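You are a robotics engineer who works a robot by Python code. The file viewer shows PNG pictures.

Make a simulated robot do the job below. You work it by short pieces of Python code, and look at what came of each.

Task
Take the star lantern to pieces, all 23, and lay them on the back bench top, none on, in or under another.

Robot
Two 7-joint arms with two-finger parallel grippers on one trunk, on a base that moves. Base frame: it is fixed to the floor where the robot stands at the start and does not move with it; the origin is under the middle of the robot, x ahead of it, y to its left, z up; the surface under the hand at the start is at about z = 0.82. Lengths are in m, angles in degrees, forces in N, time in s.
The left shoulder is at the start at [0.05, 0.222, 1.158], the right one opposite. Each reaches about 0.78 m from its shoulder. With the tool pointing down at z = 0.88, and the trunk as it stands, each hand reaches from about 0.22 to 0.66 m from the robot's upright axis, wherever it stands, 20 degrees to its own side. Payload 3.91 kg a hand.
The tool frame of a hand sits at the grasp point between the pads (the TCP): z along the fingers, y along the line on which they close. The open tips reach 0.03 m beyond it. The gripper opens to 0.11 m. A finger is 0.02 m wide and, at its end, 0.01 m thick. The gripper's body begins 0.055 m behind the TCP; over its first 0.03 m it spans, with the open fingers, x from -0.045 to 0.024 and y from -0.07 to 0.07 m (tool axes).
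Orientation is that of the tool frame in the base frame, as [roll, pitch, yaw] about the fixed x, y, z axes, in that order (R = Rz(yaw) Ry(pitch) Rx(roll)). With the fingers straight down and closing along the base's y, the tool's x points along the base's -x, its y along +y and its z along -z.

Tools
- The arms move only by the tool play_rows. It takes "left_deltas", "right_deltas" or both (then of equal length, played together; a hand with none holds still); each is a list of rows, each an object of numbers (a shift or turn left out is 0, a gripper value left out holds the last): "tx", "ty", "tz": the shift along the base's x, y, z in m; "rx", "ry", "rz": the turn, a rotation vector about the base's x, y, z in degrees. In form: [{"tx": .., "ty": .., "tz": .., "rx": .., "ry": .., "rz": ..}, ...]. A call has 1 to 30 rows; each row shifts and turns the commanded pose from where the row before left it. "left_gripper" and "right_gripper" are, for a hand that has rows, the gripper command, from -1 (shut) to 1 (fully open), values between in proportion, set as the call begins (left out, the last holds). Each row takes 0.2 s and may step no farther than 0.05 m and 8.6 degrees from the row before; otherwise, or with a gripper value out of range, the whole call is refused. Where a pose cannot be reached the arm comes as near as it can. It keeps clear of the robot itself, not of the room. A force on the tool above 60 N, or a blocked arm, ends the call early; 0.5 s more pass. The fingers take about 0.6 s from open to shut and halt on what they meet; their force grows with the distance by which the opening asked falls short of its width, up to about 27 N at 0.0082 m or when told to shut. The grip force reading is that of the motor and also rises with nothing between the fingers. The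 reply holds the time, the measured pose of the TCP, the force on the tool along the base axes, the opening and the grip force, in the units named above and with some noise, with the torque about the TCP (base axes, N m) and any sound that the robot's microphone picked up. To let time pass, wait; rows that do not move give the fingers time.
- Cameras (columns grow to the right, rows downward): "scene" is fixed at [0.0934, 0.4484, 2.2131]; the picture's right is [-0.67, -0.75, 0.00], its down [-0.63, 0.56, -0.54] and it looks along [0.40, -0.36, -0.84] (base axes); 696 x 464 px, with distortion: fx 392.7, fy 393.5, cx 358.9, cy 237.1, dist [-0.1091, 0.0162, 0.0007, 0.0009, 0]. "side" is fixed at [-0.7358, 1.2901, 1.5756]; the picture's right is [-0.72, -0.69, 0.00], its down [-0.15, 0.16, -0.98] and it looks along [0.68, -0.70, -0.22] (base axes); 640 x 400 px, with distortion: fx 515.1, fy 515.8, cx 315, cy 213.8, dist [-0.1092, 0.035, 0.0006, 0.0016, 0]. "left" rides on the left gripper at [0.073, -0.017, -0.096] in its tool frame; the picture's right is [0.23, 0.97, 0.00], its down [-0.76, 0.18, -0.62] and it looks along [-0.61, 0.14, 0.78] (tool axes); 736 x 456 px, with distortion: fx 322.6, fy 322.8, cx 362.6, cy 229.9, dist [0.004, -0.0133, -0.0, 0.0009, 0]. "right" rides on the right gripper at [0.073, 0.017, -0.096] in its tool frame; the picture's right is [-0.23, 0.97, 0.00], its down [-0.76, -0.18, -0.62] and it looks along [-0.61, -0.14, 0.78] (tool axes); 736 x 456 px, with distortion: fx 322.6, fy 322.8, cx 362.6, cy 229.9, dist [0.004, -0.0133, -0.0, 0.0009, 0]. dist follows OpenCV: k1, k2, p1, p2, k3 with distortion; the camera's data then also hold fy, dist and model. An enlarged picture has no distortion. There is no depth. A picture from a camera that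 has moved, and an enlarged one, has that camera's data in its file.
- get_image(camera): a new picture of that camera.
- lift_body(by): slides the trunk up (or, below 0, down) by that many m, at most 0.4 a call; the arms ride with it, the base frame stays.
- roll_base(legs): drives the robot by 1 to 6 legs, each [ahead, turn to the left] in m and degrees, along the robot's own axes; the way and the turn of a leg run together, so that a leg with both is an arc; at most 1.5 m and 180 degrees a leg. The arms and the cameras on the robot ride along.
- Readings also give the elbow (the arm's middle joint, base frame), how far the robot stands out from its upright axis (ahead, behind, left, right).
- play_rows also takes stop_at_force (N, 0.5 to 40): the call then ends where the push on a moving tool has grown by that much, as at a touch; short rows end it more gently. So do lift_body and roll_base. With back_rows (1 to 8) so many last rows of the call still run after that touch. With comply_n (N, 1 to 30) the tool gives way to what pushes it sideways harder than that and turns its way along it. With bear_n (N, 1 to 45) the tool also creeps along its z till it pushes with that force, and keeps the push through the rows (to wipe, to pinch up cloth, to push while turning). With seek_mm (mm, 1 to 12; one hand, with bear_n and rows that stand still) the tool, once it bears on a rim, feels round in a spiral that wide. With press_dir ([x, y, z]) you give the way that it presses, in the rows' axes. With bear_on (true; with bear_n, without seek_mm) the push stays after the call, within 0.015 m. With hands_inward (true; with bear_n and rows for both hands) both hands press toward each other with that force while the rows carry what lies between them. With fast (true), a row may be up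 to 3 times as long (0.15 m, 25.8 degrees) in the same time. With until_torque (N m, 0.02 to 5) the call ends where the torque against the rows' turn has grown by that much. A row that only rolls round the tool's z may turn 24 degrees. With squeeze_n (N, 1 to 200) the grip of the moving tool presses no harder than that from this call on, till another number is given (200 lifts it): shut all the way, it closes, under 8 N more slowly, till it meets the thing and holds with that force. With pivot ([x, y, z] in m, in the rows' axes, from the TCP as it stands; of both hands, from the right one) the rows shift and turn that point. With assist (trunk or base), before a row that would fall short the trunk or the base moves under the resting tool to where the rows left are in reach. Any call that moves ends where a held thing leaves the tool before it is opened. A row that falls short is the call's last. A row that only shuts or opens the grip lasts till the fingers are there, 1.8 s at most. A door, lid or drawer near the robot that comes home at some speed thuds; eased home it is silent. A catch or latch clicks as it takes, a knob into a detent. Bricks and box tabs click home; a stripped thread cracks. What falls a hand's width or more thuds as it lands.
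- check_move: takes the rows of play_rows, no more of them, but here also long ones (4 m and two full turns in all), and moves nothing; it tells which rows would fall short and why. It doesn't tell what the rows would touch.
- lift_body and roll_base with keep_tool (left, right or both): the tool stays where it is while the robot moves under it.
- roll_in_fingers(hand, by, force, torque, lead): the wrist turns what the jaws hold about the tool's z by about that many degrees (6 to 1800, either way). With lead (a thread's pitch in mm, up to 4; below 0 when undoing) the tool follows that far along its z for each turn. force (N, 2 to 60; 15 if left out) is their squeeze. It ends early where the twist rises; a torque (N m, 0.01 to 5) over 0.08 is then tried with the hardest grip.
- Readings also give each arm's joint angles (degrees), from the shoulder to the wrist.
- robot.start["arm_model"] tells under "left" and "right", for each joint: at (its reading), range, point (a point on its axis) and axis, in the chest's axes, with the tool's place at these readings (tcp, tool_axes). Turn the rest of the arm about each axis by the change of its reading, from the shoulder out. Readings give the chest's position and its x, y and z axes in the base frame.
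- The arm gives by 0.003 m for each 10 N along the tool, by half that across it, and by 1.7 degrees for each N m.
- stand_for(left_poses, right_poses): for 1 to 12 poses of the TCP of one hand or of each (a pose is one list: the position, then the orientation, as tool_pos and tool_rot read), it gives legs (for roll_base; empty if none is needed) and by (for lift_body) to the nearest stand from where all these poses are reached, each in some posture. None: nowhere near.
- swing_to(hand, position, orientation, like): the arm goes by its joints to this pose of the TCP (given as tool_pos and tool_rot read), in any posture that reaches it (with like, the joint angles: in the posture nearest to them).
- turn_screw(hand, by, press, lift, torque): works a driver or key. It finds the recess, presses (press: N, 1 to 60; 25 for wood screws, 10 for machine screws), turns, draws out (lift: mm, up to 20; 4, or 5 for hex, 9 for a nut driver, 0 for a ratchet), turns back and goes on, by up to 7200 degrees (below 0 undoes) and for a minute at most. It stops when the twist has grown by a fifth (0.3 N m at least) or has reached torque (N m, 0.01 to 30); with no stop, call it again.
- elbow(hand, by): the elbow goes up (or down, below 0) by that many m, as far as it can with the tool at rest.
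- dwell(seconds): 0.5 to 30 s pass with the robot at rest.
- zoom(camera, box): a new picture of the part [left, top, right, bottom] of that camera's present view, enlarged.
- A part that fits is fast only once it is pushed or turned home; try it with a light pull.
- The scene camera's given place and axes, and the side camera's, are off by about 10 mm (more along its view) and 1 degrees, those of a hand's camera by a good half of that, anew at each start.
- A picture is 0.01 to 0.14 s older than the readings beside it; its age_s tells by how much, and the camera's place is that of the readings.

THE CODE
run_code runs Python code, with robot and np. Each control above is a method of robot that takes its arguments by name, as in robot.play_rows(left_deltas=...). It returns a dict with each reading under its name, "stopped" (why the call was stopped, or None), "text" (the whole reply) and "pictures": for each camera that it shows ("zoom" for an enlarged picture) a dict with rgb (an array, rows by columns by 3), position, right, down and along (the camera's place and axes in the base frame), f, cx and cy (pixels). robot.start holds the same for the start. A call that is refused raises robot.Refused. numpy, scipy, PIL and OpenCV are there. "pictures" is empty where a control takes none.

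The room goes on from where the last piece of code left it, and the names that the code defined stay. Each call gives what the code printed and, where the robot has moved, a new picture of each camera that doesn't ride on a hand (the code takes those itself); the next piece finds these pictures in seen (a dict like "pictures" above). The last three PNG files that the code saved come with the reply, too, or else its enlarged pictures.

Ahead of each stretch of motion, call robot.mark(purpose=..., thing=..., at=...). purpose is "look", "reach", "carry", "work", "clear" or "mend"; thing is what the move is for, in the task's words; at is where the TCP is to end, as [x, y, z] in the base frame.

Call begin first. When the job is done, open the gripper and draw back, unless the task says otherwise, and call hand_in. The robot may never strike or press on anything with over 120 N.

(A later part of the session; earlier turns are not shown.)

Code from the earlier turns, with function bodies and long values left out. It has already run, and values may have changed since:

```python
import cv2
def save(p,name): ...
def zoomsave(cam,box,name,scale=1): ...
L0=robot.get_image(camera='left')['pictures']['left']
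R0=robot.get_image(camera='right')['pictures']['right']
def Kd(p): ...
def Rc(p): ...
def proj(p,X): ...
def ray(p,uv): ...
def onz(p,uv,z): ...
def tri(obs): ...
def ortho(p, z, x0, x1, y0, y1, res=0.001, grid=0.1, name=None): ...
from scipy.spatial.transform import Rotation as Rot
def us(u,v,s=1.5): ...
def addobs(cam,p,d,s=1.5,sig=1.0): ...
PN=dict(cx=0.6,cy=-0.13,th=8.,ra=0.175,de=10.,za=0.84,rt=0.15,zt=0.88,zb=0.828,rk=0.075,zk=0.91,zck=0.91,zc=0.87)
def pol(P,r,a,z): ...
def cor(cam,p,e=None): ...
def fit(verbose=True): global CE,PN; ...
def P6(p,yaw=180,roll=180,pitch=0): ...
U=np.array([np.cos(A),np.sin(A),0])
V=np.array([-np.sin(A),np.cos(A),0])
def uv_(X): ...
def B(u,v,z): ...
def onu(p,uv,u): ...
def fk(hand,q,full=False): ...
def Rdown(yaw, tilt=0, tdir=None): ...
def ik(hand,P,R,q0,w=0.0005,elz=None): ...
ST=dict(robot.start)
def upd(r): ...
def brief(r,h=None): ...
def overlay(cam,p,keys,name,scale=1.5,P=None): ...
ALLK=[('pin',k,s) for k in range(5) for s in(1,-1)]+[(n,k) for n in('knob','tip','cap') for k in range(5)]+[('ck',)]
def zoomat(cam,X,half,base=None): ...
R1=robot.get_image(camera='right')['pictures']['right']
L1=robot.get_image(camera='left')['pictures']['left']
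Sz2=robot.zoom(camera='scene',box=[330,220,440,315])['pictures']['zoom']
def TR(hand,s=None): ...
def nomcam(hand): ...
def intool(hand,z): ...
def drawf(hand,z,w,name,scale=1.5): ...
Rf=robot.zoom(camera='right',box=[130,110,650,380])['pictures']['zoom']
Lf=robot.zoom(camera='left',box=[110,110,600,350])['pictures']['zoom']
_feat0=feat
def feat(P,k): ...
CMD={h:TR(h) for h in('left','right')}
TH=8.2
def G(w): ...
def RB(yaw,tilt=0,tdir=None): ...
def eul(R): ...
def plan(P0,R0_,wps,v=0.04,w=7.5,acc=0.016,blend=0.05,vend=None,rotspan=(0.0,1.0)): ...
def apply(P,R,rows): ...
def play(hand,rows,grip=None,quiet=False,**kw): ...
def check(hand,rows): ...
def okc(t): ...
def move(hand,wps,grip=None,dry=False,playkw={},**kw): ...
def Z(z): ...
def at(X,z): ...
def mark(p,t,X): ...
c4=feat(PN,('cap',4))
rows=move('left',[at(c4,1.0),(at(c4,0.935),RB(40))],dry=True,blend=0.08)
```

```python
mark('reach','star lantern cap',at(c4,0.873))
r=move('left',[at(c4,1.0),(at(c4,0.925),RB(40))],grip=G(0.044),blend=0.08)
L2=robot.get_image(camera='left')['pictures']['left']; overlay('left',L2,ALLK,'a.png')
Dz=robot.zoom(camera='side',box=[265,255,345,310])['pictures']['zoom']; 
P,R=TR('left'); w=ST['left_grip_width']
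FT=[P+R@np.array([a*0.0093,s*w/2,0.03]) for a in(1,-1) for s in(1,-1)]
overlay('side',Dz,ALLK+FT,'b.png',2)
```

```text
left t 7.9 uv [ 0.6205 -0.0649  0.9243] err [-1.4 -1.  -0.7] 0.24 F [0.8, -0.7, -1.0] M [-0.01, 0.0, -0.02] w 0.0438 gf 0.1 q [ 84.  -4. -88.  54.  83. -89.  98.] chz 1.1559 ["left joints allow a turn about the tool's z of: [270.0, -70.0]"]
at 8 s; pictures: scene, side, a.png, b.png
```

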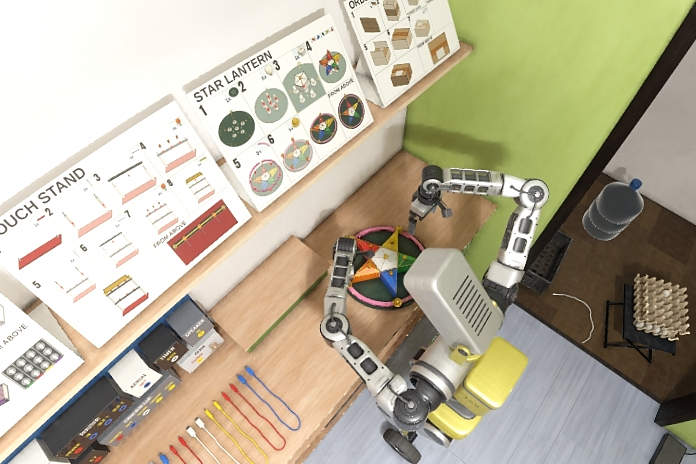

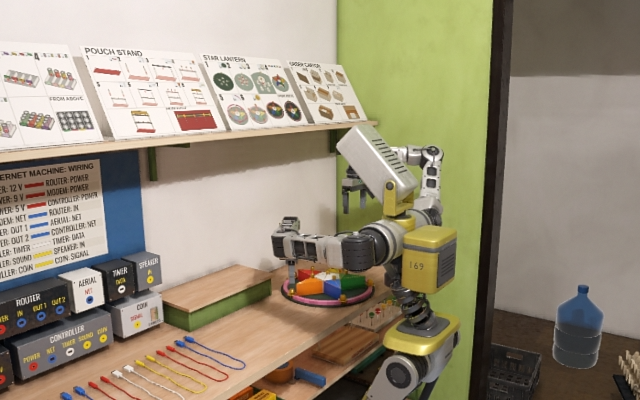

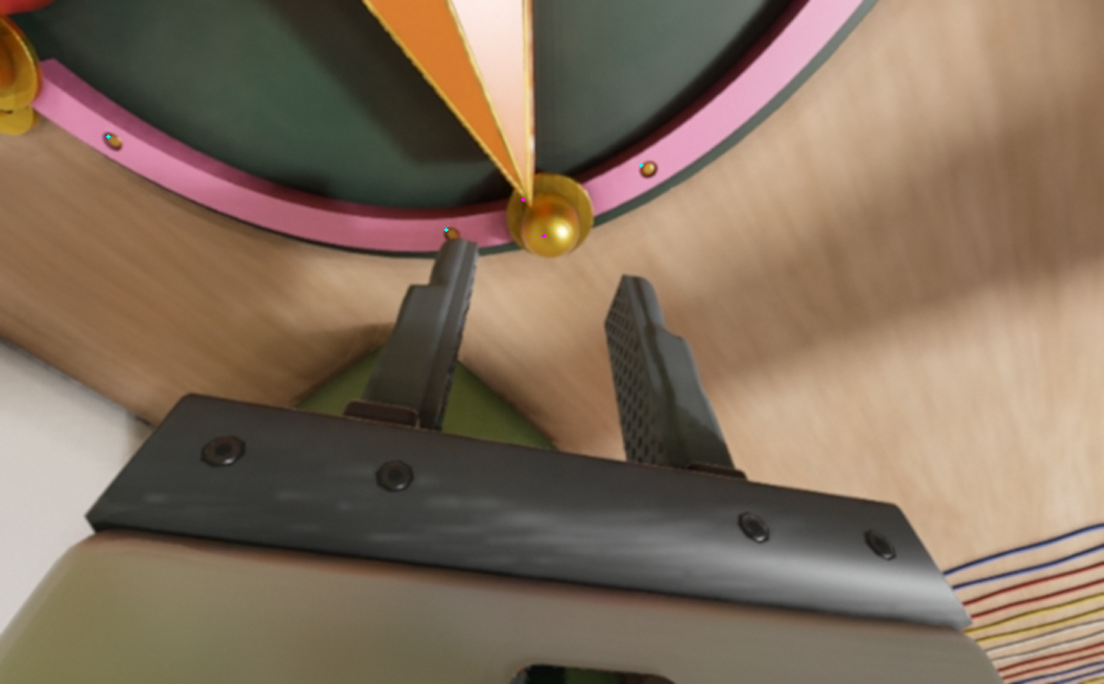

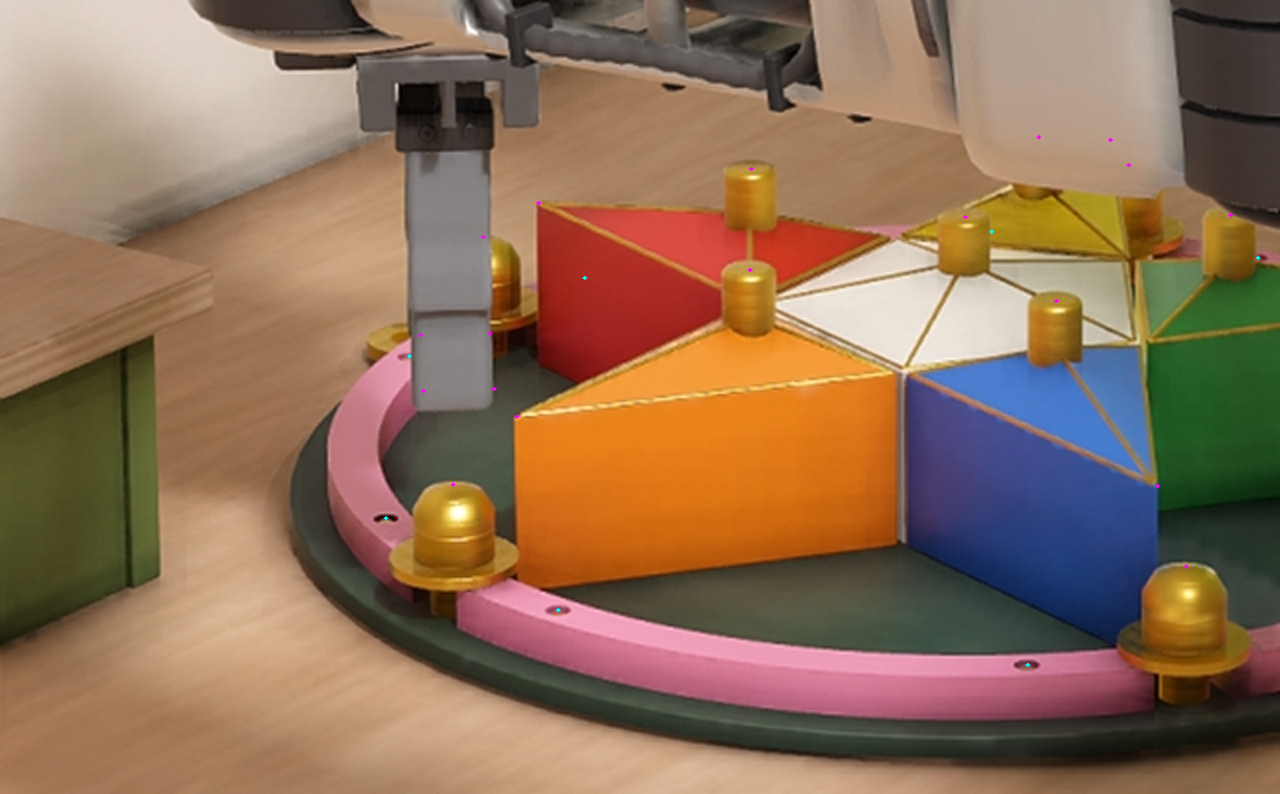

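```python
_feat1=feat
def feat(P,k):
    if k[0]=='pt': return np.array(k[1:4])
    return _feat1(P,k)
Lq=robot.zoom(camera='left',box=[260,80,480,240])['pictures']['zoom']; save(cv2.resize(Lq['rgb'],None,fx=1.5,fy=1.5,interpolation=cv2.INTER_CUBIC),'a.png')
addobs('left',L2,{('pin',0,1):(113,141),('pin',4,-1):(451,233),('pin',4,1):(648,169),('tip',4):(530,205)},1.5,1.0)
addobs('left',intool('left',L2),{('fing',1,1,w):(623,276),('fing',1,-1,w):(604,324),('fing',-1,1,w):(477,243)},1.5,1.0)
Pm=np.mean([L2['position']-R@nomcam('left')['position'],P,Lq['position']-R@nomcam('left')['position']],0); print(Pm,P)
addobs('side',Dz,{('pt',)+tuple(Pm+R@np.array([0,w/2+0.009,0.03])):(452,409)},2,1.5)
fit(); print(feat(PN,('cap',4)),c4)
```

```text
[0.62377393 0.02445745 0.92542499] [0.6234 0.0243 0.9243]
{'cx': (0.5935, 0.0004), 'cy': (-0.1442, 0.0003), 'th': (8.3294, 0.0721), 'ra': (0.1721, 0.0002), 'de': (14.0222, 0.0407), 'za': (0.8402, 0.0007), 'rt': (0.1513, 0.0002), 'zt': (0.8782, 0.0007), 'zb': (0.8283, 0.0008), 'rk': (0.074, 0.0002), 'zk': (0.9033, 0.0007), 'zck': (0.9033, 0.0009), 'zc': (0.8637, 0.0008), 'fx': (0.0095, 0.0001), 'fo': (0.0015, 0.0003), 'fz': (0.03, 0.0008), 'sx': (0.0238, 0.0006), 'sz': (-0.065, 0.0008), 'sy1': (0.0258, 0.0003), 'sy2': (0.047, 0.0006)}
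scene [ 1.7 -6.2  1.4] [ 0.24  0.14 -0.28]
side [ 5.8  5.9 -7.5] [ 0.04 -0.58  0.28]
left [ -0.9  -0.2 -10.1] [ 0.17  0.25 -0.34]
right [-3.6 -3.4  8.1] [-0.58 -0.01  0.46]
rms 0.8589970328273442
right ('ck',) [1.4 3.3]
left ('knob', 1) [-0.4  2.8]
left ('tip', 1) [-3.  -0.1]
right ('knob', 1) [0.9 2.3]
right ('tip', 1) [ 0.3 -2.4]
right ('tip', 4) [-1.  -4.3]
[0.62238877 0.02544124 0.86371417] [0.62482065 0.02528858 0.85950224]
at 8 s; pictures: a.png
```

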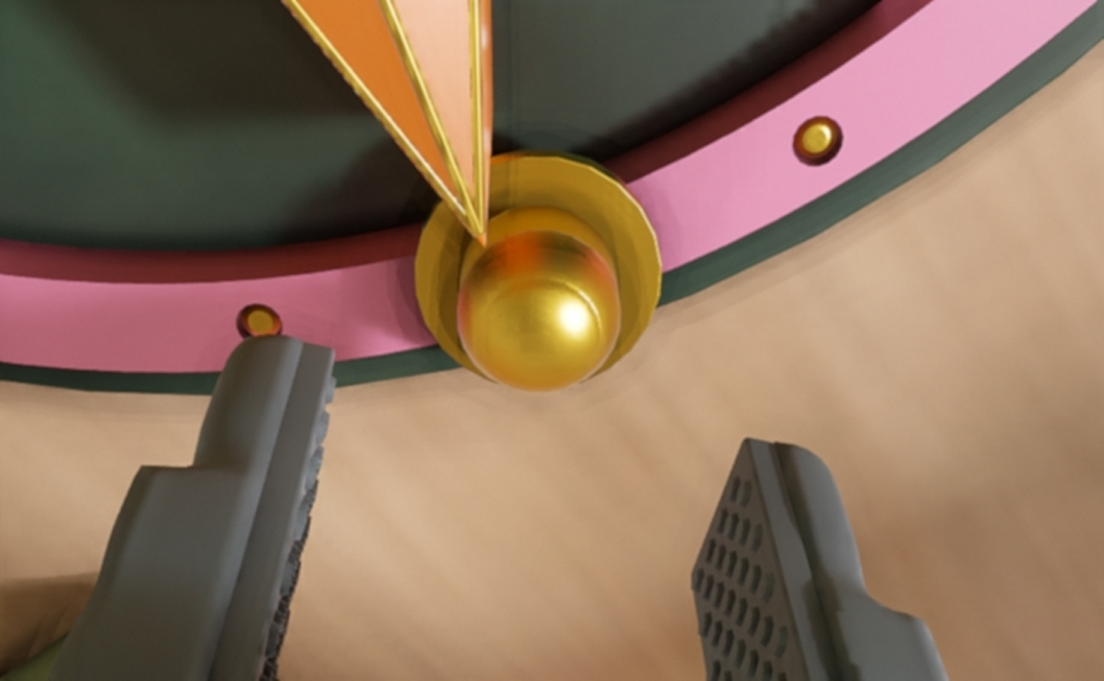

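```python
r=robot.get_image(camera='left'); print([k for k in r]); 
r=robot.check_move(left_deltas=[{}]); print([k for k in r])
def circ(C,r,n=40): a=np.linspace(0,2*np.pi,n); return np.array(C)+np.c_[r*np.cos(a),r*np.sin(a),0*a]
def draw(cam,p,polys,name,scale=1.5,col=(0,255,255)):
    im=cv2.resize(p['rgb'],None,fx=scale,fy=scale,interpolation=cv2.INTER_CUBIC); pc=cor(cam,p)
    for pl in polys:
        uv=(proj(pc,pl)+.5)*scale-.5
        if (uv<-5000).any(): continue
        if len(uv)==1: cv2.circle(im,(int(uv[0,0]*16),int(uv[0,1]*16)),24,col,-1,cv2.LINE_AA,4)
        else: cv2.polylines(im,[(uv*16).astype(np.int32)],False,col,1,cv2.LINE_AA,4)
    save(im,name)
c4=feat(PN,('cap',4))
polys=[circ(at(c4,0.843),0.018),circ(at(c4,0.854),0.011),circ(pol(PN,0,0,0.840),0.165,200),circ(pol(PN,0,0,0.840),0.179,200),circ(pol(PN,0,0,0.828),0.19,200)]
draw('left',Lq,polys,'a.png'); draw('side',Dz,polys,'b.png',2)
ps=np.array([robot.get_image(camera='left')['pictures']['left']['position'] for i in range(10)]); print(ps.mean(0),ps.std(0),ps.mean(0)-R@nomcam('left')['position'],CMD['left'][0])
```

```text
['stopped', 'text', 'taken', 'pictures']
['stopped', 'text', 'every row is in reach', 'pictures']
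[ 0.588  -0.0415  1.0218] [0.00000000e+00 6.93889390e-18 2.22044605e-16] [0.62396089 0.02453617 0.92598748] [0.62482065 0.02528858 0.925     ]
at 8 s; pictures: scene, side, a.png, b.png
```

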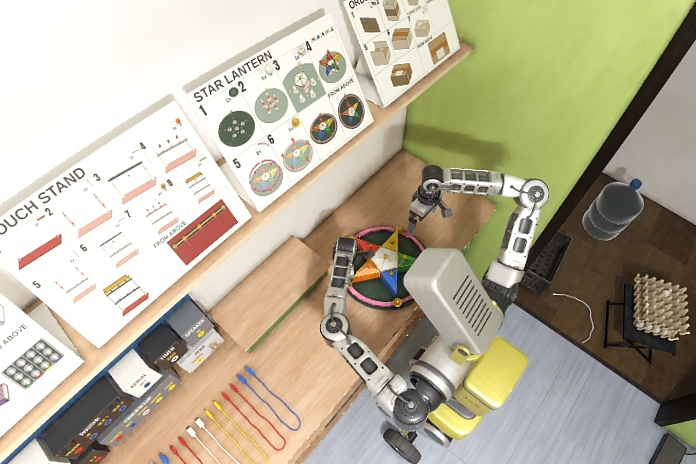

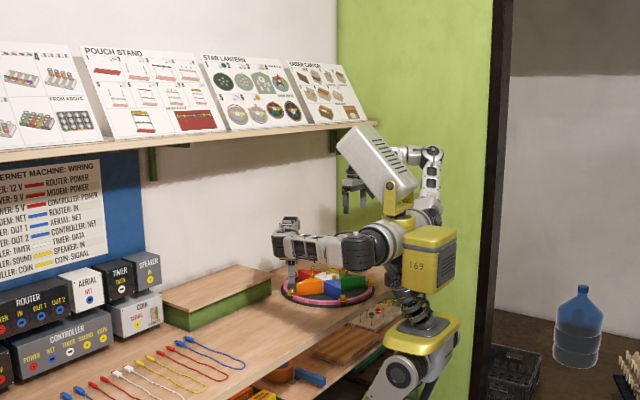

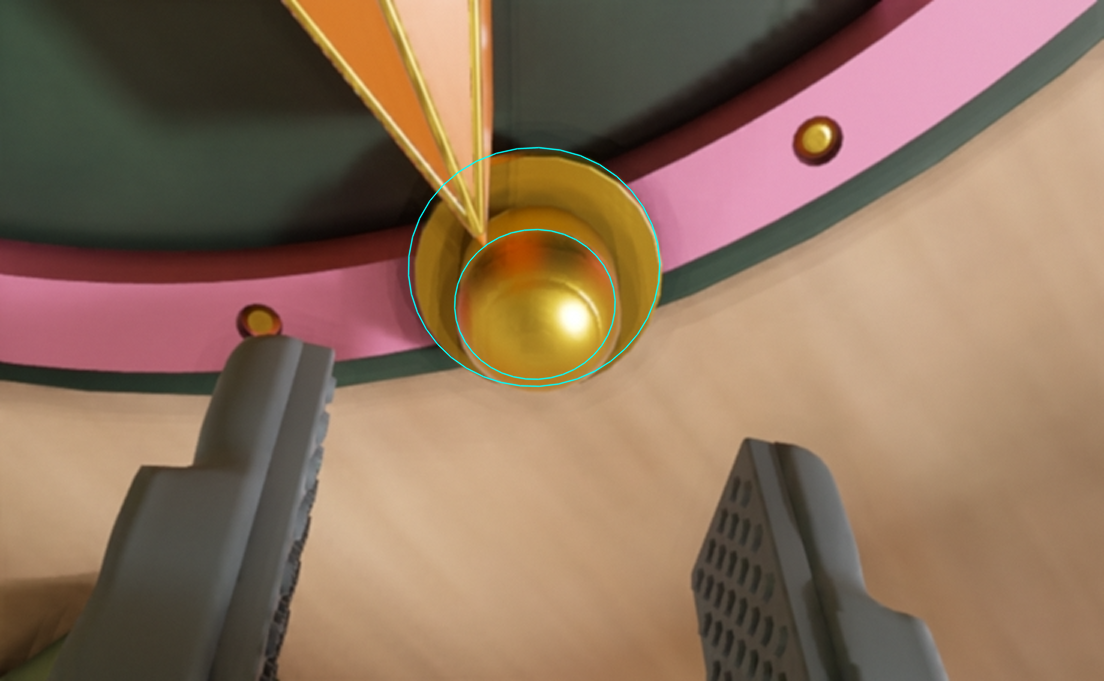

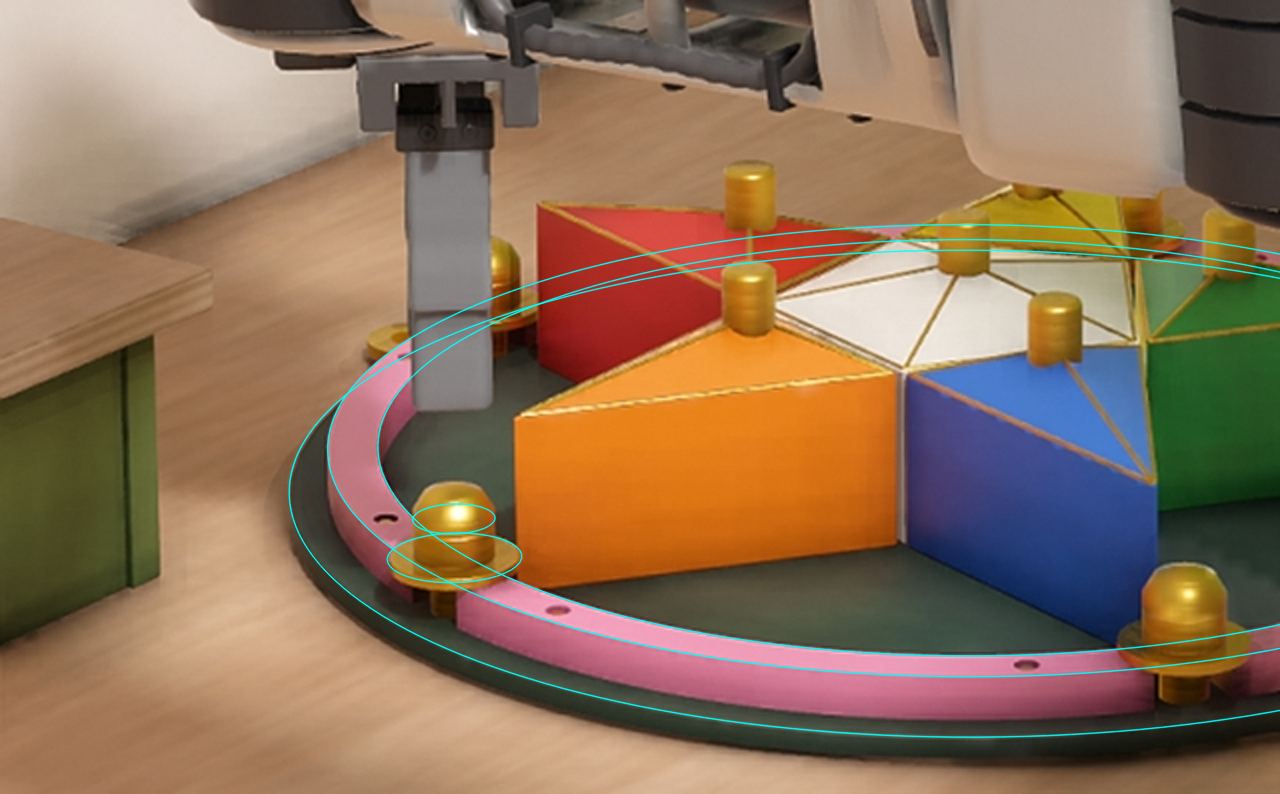

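```python
def sync(hand,k=0.5):
    P,R=TR(hand); Pc,Rc_=CMD[hand]
    CMD[hand]=(Pc+k*(P-Pc),Rot.from_rotvec(k*Rot.from_matrix(R@Rc_.T).as_rotvec()).as_matrix()@Rc_)
sync('left',0.7); CMD['left']=(np.array([0.6237,0.0244,0.9252]),CMD['left'][1])
tg=at(c4,0.8755)+np.array([0.0,0.0003,0])
mark('reach','star lantern cap',tg)
r=move('left',[(tg,RB(40))],v=0.02,acc=0.01)
r=play('left',[{}],grip=-1,squeeze_n=22)
mark('work','star lantern cap',tg+Z(0.02))
r=play('left',[dict(tz=0.002)]*3,stop_at_force=8)
Dz=zoomsave('side',[265,255,345,310],'a.png',2)
```

```text
left t 9.3 uv [ 0.6181 -0.0638  0.8747] err [-1.5 -0.7 -0.8] 0.24 F [0.2, 0.4, 0.2] M [-0.01, 0.0, -0.01] w 0.0438 gf 0.0 q [ 78.  -4. -89.  52.  80. -84.  97.] chz 1.1558 ["left joints allow a turn about the tool's z of: [270.0, -70.0]"]
left t 10.4 uv [ 0.6183 -0.064   0.8748] err [-1.3 -0.9 -0.7] 0.46 F [-0.1, -0.6, 1.0] M [0.01, -0.03, 0.03] w 0.0212 gf 20.6 q [ 78.  -4. -89.  52.  80. -84.  97.] chz 1.1558 ["left joints allow a turn about the tool's z of: [270.0, -70.0]"]
left t 11.4 uv [ 0.6187 -0.063   0.8788] err [-1.   0.2 -2.7] 0.4 F [0.0, -3.1, -7.2] M [0.03, 0.0, -0.03] w 0.0212 gf 20.3 q [ 79.  -4. -89.  52.  80. -85.  98.] chz 1.1558 ["left joints allow a turn about the tool's z of: [270.0, -70.0]"]
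at 11 s; pictures: scene, side, a.png
```

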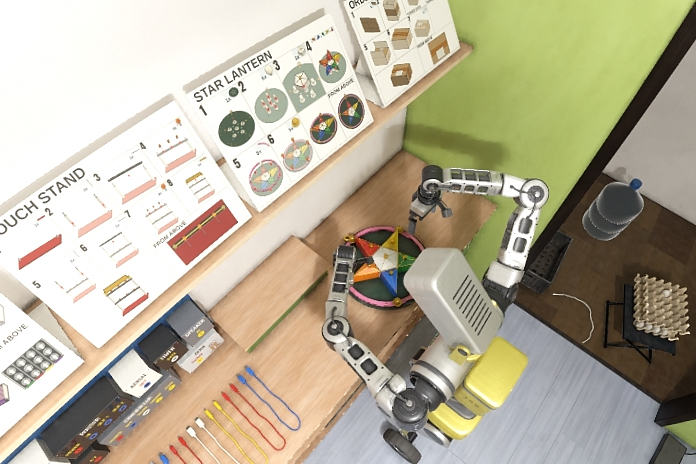

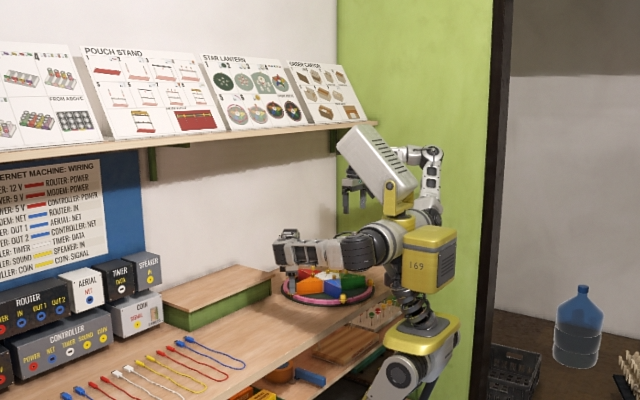

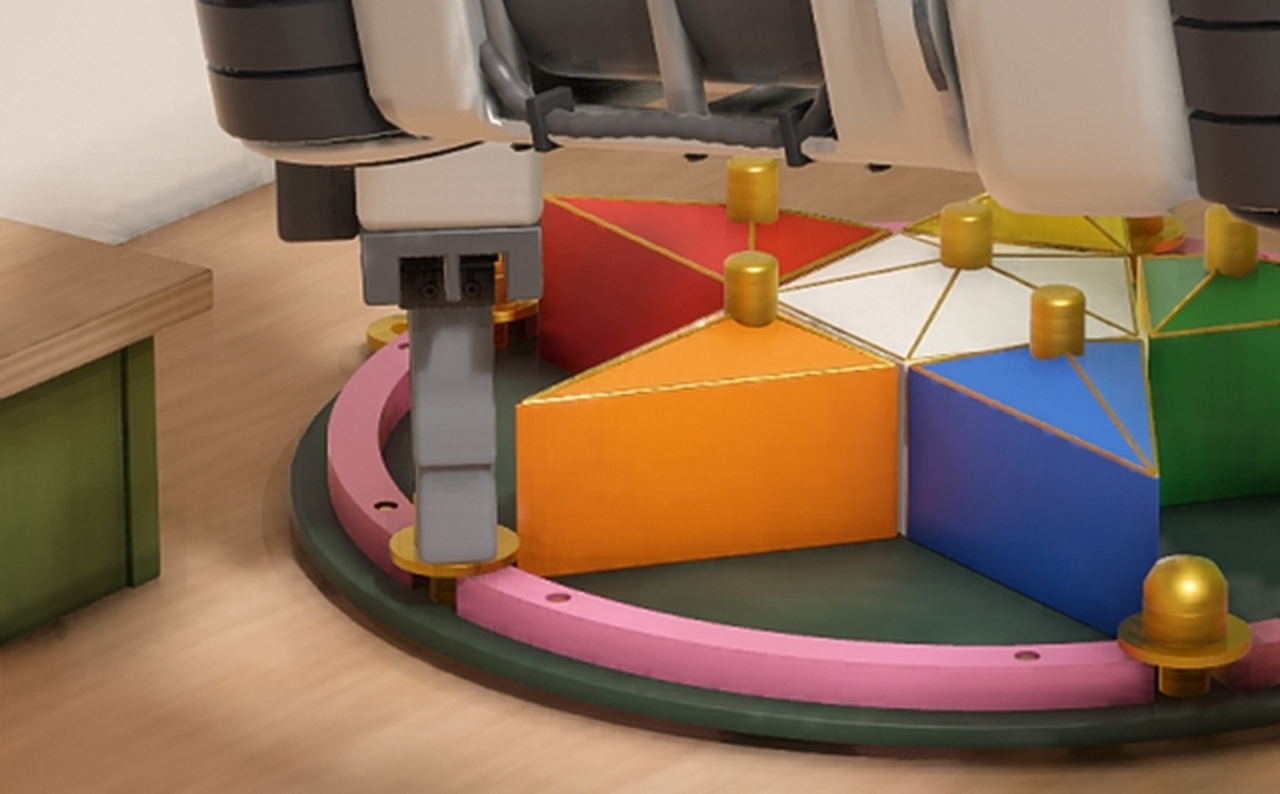

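```python
mark('mend','star lantern',tg)
r=play('left',[dict(tz=-0.002),dict(tz=-0.002),dict(tz=-0.0015)])
def chest():
    return np.array(ST['chest position']),np.array(ST['chest axes']).T
def ikw(hand,P,R,q0=None,elz=None):
    c,Rch=chest(); q0=np.array(ST[hand+'_joint angles'] if q0 is None else q0,float)
    q,e,el=ik(hand,Rch.T@(P-c),Rch.T@R,q0,elz=None if elz is None else elz-c[2]); return q,e,Rch@el+c
def fkw(hand,q):
    c,Rch=chest(); P,R,pts,_=fk(hand,q,True); return Rch@P+c,Rch@R,pts@Rch.T+c
def lp(r,a,z): return pol(PN,r,PN['th']+a,z)
Rh=RB(-18,20,72)
tipH=lp(0.092,-108,0.828)
Ph=tipH-Rh[:,2]*0.03
qn=np.array(ST['right_joint angles'])
for q0 in ([91,29,-104,95,-90,76,-113],[91,29,-104,95,90,-76,66]):
    q,e,el=ikw('right',Ph+Z(0.12),Rh,q0,elz=1.16); print(np.round(q),e,uv_(el))
    for t in np.linspace(0,1,9):
        P,R,pts=fkw('right',qn+t*(q-qn)); print('  ',uv_(P),uv_(R[:,2]),'el',uv_(pts[3]),'wr',uv_(pts[5]))
```

```text
left t 12.1 uv [ 0.6199 -0.0637  0.8761] err [ 0.2 -0.3  0.1] 0.66 F [-1.0, -3.3, -2.8] M [-0.11, 0.11, -0.02] w 0.0212 gf 21.0 q [ 78.  -4. -89.  52.  80. -84.  97.] chz 1.1559 ["left joints allow a turn about the tool's z of: [270.0, -70.0]"]
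[  93.   73.  -94.  104.  -76.   74. -134.] 2.7243677771748527e-07 [ 0.256 -0.512  1.16 ]
   [ 0.48  -0.289  1.175] [-0.     0.001 -1.   ] el [ 0.236 -0.442  1.351] wr [ 0.48  -0.289  1.365]
   [ 0.472 -0.363  1.174] [ 0.086  0.046 -0.995] el [ 0.186 -0.47   1.332] wr [ 0.455 -0.371  1.363]
   [ 0.458 -0.418  1.153] [ 0.151  0.116 -0.982] el [ 0.149 -0.493  1.298] wr [ 0.43 -0.44  1.34]
   [ 0.451 -0.448  1.117] [ 0.194  0.203 -0.96 ] el [ 0.13  -0.511  1.256] wr [ 0.414 -0.487  1.299]
   [ 0.456 -0.451  1.074] [ 0.212  0.293 -0.932] el [ 0.13  -0.523  1.213] wr [ 0.416 -0.507  1.251]
   [ 0.472 -0.432  1.034] [ 0.202  0.368 -0.908] el [ 0.148 -0.529  1.177] wr [ 0.434 -0.502  1.207]
   [ 0.495 -0.397  1.004] [ 0.171  0.408 -0.897] el [ 0.179 -0.529  1.153] wr [ 0.462 -0.474  1.175]
   [ 0.517 -0.357  0.985] [ 0.132  0.397 -0.908] el [ 0.218 -0.523  1.147] wr [ 0.492 -0.433  1.158]
   [ 0.535 -0.325  0.976] [ 0.106  0.325 -0.94 ] el [ 0.256 -0.512  1.16 ] wr [ 0.515 -0.386  1.155]
[ 93.  73. -94. 104. 104. -74.  46.] 2.707680679391724e-07 [ 0.256 -0.512  1.16 ]
   [ 0.48  -0.289  1.175] [-0.     0.001 -1.   ] el [ 0.236 -0.442  1.351] wr [ 0.48  -0.289  1.365]
   [ 0.498 -0.277  1.204] [ 0.227  0.496 -0.838] el [ 0.186 -0.47   1.332] wr [ 0.455 -0.371  1.363]
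   [ 0.533 -0.302  1.261] [ 0.544  0.728 -0.417] el [ 0.149 -0.493  1.298] wr [ 0.43 -0.44  1.34]
   [ 0.567 -0.374  1.301] [0.805 0.593 0.007] el [ 0.13  -0.511  1.256] wr [ 0.414 -0.487  1.299]
   [ 0.598 -0.459  1.28 ] [0.956 0.252 0.152] el [ 0.13  -0.523  1.213] wr [ 0.416 -0.507  1.251]
   [ 0.624 -0.502  1.197] [ 0.999  0.001 -0.051] el [ 0.148 -0.529  1.177] wr [ 0.434 -0.502  1.207]
   [ 0.633 -0.473  1.091] [ 0.899  0.008 -0.438] el [ 0.179 -0.529  1.153] wr [ 0.462 -0.474  1.174]
   [ 0.604 -0.396  1.009] [ 0.594  0.191 -0.782] el [ 0.218 -0.523  1.147] wr [ 0.492 -0.433  1.158]
   [ 0.535 -0.325  0.976] [ 0.106  0.325 -0.94 ] el [ 0.256 -0.512  1.16 ] wr [ 0.515 -0.386  1.155]
at 12 s; pictures: scene, side
```

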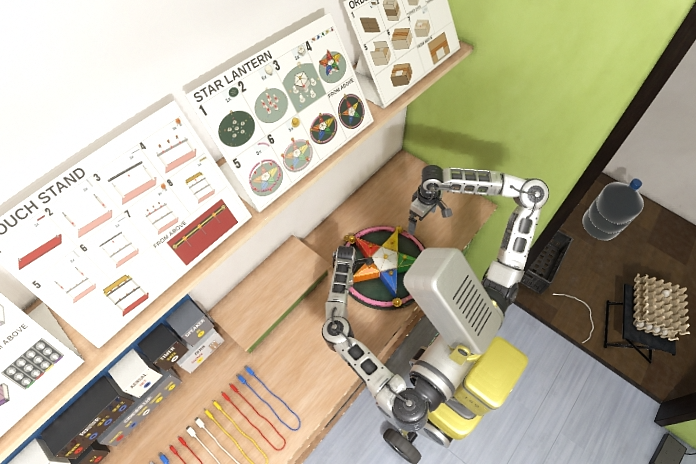

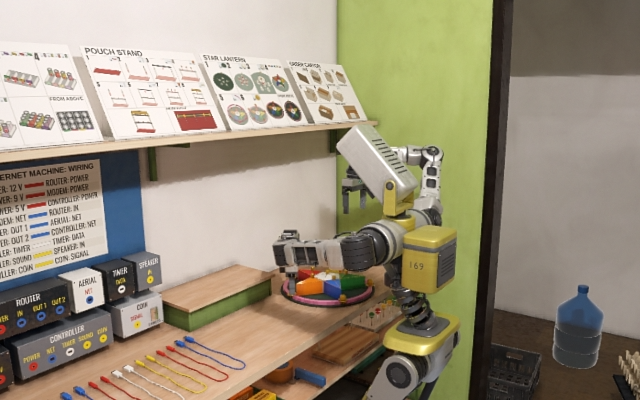

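```python
q,e,el=ikw('right',Ph+Z(0.135),Rh,[91,29,-104,95,-90,76,-113],elz=1.14); print(np.round(q),e,uv_(el))
for t in np.linspace(0,1,6):
    P,R,pts=fkw('right',qn+t*(q-qn)); print('  ',uv_(P),uv_(R[:,2]),'el',uv_(pts[3]))
mark('reach','star lantern base',Ph)
r=upd(robot.swing_to(hand='right',position=[float(x) for x in Ph+Z(0.135)],orientation=eul(Rh),like=[float(x) for x in q])); brief(r)
CMD['right']=(Ph+Z(0.135),Rh)
R2=robot.get_image(camera='right')['pictures']['right']; overlay('right',R2,ALLK+[tipH],'a.png')
```

```text
[  79.   73.  -74.  104.  -78.   81. -133.] 4.274308836054345e-07 [ 0.257 -0.511  1.141]
   [ 0.48  -0.289  1.175] [-0.     0.001 -1.   ] el [ 0.236 -0.442  1.351]
   [ 0.466 -0.391  1.166] [ 0.116  0.073 -0.991] el [ 0.169 -0.484  1.313]
   [ 0.454 -0.444  1.118] [ 0.179  0.19  -0.965] el [ 0.138 -0.514  1.251]
   [ 0.467 -0.439  1.057] [ 0.189  0.31  -0.932] el [ 0.148 -0.528  1.187]
   [ 0.501 -0.389  1.011] [ 0.15   0.374 -0.915] el [ 0.194 -0.527  1.145]
   [ 0.535 -0.325  0.991] [ 0.106  0.325 -0.94 ] el [ 0.257 -0.511  1.141]
left pos [0.6227, 0.0254, 0.876] uv [ 0.62  -0.064  0.876] rot [-179.9, -0.3, -131.7] F [-0.1, -3.3, -3.2] M [-0.06, 0.04, -0.01] w 0.0212 gf 20.9 q [77.7, -4.4, -88.2, 51.8, 79.0, -84.4, 97.1]
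right pos [0.5762, -0.2455, 0.9898] uv [ 0.535 -0.325  0.99 ] rot [159.9, 0.3, 170.3] F [-0.4, 0.4, 0.0] M [0.01, 0.0, -0.02] w 0.1103 gf 0.0 q [73.9, 72.7, -68.7, 104.0, -79.8, 82.0, -132.7]
  t 15.8 chest [0.108, 0.007, 1.1582] stopped None {}
at 16 s; pictures: scene, side, a.png
```

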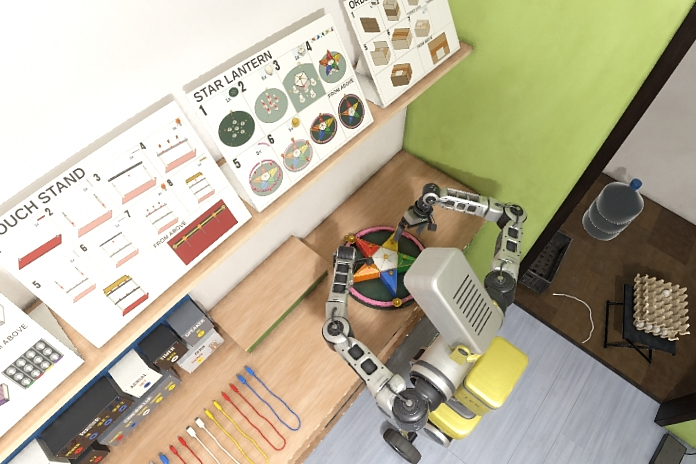

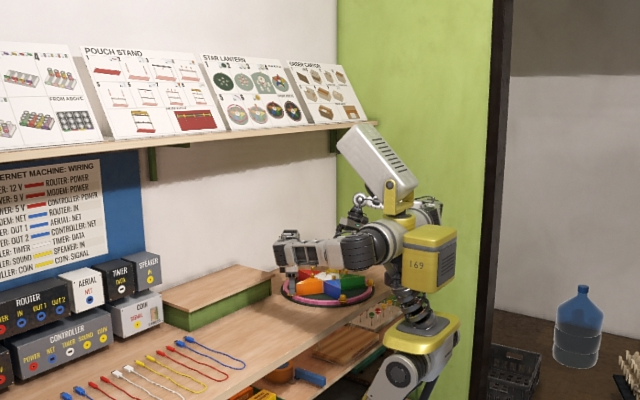

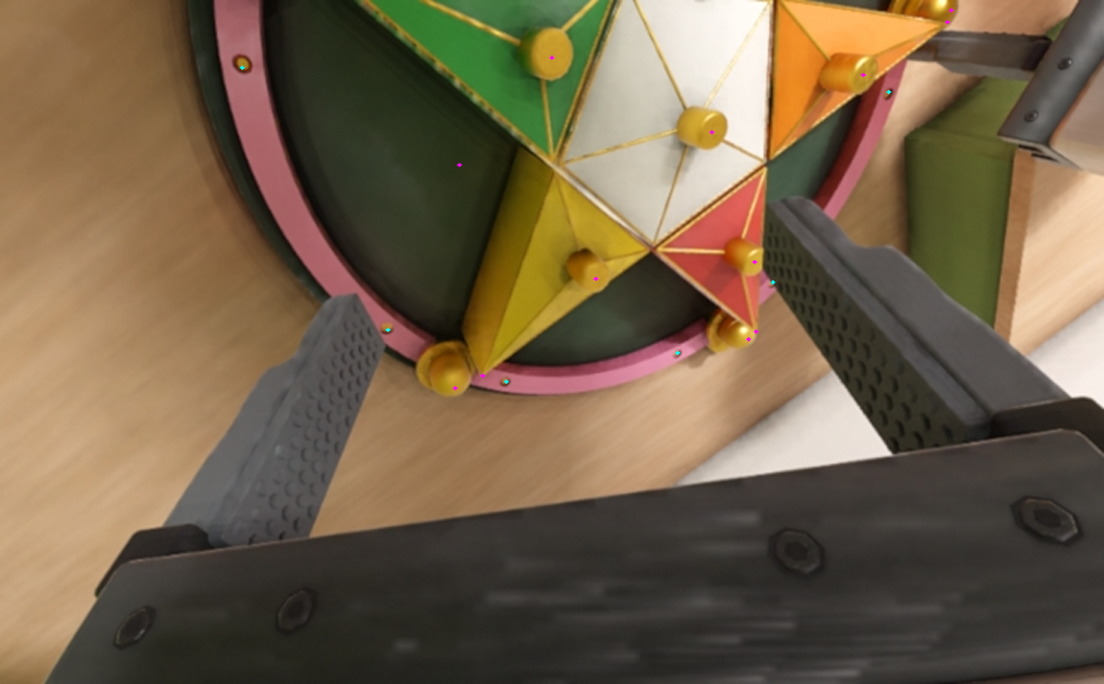

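```python
addobs('right',R2,{('pin',2,1):(242,64),('pin',1,-1):(387,328),('pin',1,1):(505,381),('pin',0,-1):(678,353),('knob',2):(550,53),('ck',):(708,129),('knob',1):(592,275)},1.5,1.2)
fit(False)
sync('right',0.5)
mark('reach','star lantern base',Ph+Z(0.003))
r=move('right',[(Ph+Z(0.007),Rh)],grip=-1,v=0.025,acc=0.008)
mark('work','star lantern base',Ph+Z(0.003))
r=play('right',[{}]*5,bear_n=28,bear_on=True,press_dir=[0,0,-1]); brief(r)
```

```text
right t 18.0 uv [ 0.5355 -0.3251  0.8649] err [ 0.1 -0.4  1.7] 0.25 F [-0.3, 0.2, 0.0] M [0.01, -0.05, -0.02] w 0.0 gf 21.4 q [  62.   70.  -78.   99.  -86.   64. -138.] chz 1.1592 ["right joints allow a turn about the tool's z of: [310.0, -30.0]"]
right t 19.2 uv [ 0.5362 -0.325   0.8587] err [ 0.8 -0.2 -4.5] 0.51 F [-7.2, -3.7, 29.9] M [-0.05, 0.3, 0.0] w 0.0 gf 20.7 q [  61.   70.  -78.   98.  -86.   63. -139.] chz 1.1595 ["right joints allow a turn about the tool's z of: [310.0, -30.0]"]
left pos [0.6225, 0.0255, 0.876] uv [ 0.62  -0.064  0.876] rot [-179.6, -0.1, -131.7] F [4.0, -4.9, -6.1] M [-0.09, 0.02, -0.03] w 0.0212 gf 20.7 q [77.5, -4.6, -88.3, 51.2, 78.8, -84.1, 96.9]
right pos [0.5771, -0.2452, 0.8587] uv [ 0.536 -0.325  0.859] rot [159.6, 0.1, 170.5] F [-7.2, -3.7, 29.9] M [-0.05, 0.3, 0.0] w 0.0 gf 20.7 q [61.2, 69.7, -77.5, 98.5, -86.4, 62.8, -139.2]
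  t 19.2 chest [0.1065, 0.0083, 1.1595] stopped None {}
at 19 s; pictures: scene, side
```

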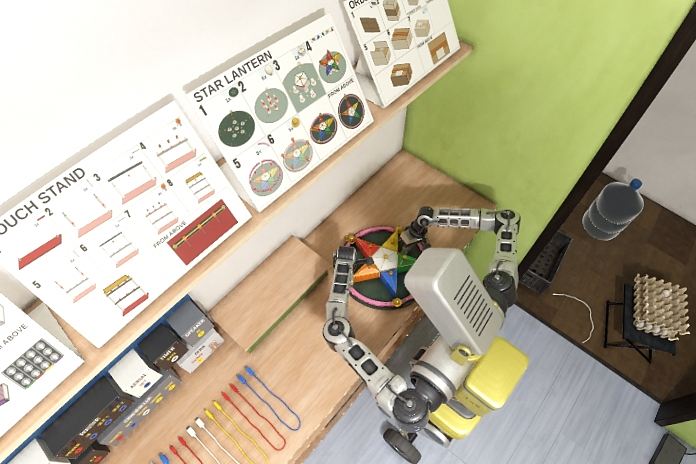

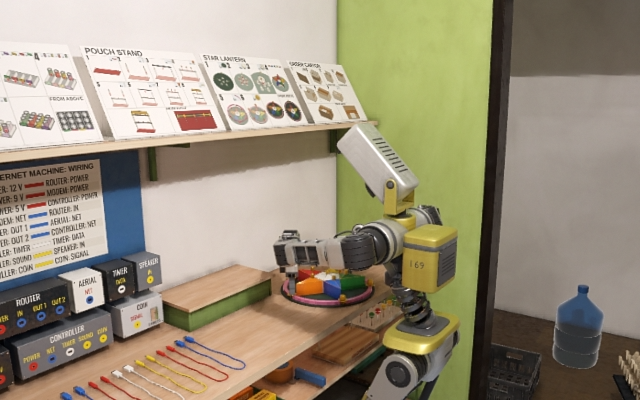

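```python
mark('work','star lantern cap',tg+Z(0.02))
r=play('left',[dict(tz=0.0015,tx=0.0002,ty=-0.0002)]*2+[dict(tz=0.002)]*5,stop_at_force=9); brief(r)
Dz=zoomsave('side',[265,255,345,310],'a.png',2)
```

```text
left t 21.7 uv [ 0.6211 -0.0639  0.889 ] err [ 1.1 -0.   0. ] 0.17 F [-0.8, -0.4, 0.5] M [0.0, -0.02, -0.01] w 0.0212 gf 20.2 q [ 79.  -5. -87.  51.  79. -86.  97.] chz 1.1591 ["left joints allow a turn about the tool's z of: [270.0, -70.0]", 'heard: pop']
left pos [0.6239, 0.0253, 0.889] uv [ 0.621 -0.064  0.889] rot [-179.9, -0.1, -131.7] F [-0.8, -0.4, 0.5] M [0.0, -0.02, -0.01] w 0.0212 gf 20.2 q [78.8, -4.8, -87.4, 51.1, 79.3, -85.7, 96.8]
right pos [0.5771, -0.2452, 0.8587] uv [ 0.536 -0.325  0.859] rot [159.7, 0.2, 170.5] F [-7.1, -4.0, 27.6] M [-0.08, 0.29, 0.02] w 0.0 gf 20.8 q [61.2, 69.6, -77.5, 98.4, -86.4, 62.8, -139.2]
  t 21.7 chest [0.1056, 0.0075, 1.1591] stopped None {'heard': 'pop'}
at 22 s; pictures: scene, side, a.png
```

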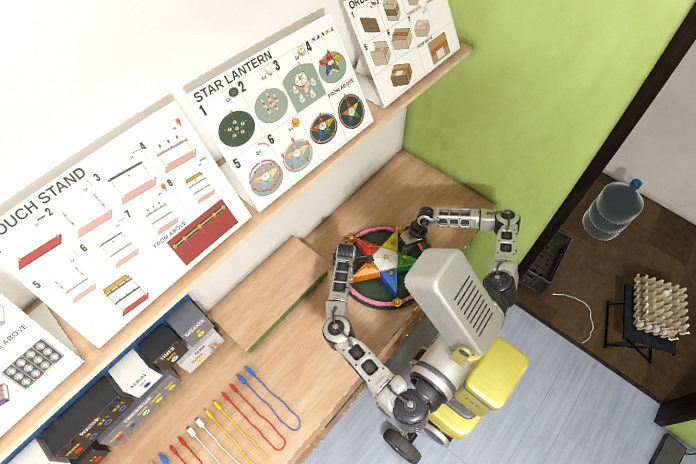

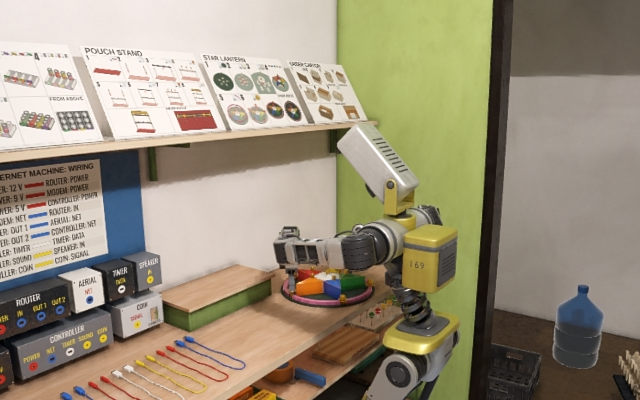

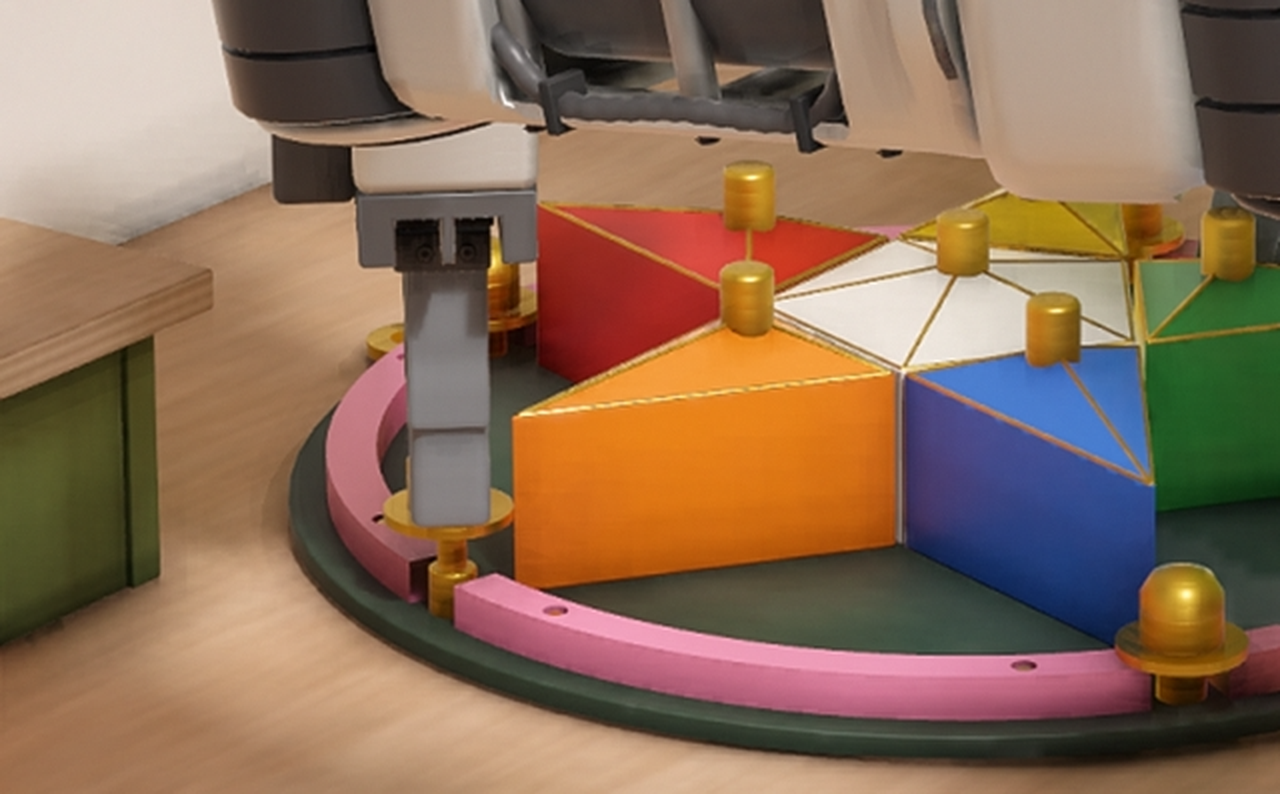

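```python
sync('left',0.5)
pl=B(0.575,0.025,0.8555)
mark('carry','star lantern cap',pl)
P=CMD['left'][0]
r=move('left',[at(P,0.925),at(pl,0.925),(at(pl,0.885),RB(40))],blend=[0.02,0.03],v=0.03,acc=0.012)
Dz=zoomsave('side',[245,255,345,320],'a.png',2)
L3=robot.get_image(camera='left')['pictures']['left']; save(L3,'b.png')
```

```text
left t 23.6 uv [0.5743 0.0252 0.8855] err [-0.8  0.   0.5] 0.17 F [0.6, -0.1, -0.6] M [-0.02, 0.02, -0.02] w 0.0212 gf 20.5 q [ 77.  17. -87.  83.  78. -87. 106.] chz 1.1583 ["left joints allow a turn about the tool's z of: [280.0, -70.0]"]
at 24 s; pictures: scene, side, a.png, b.png
```

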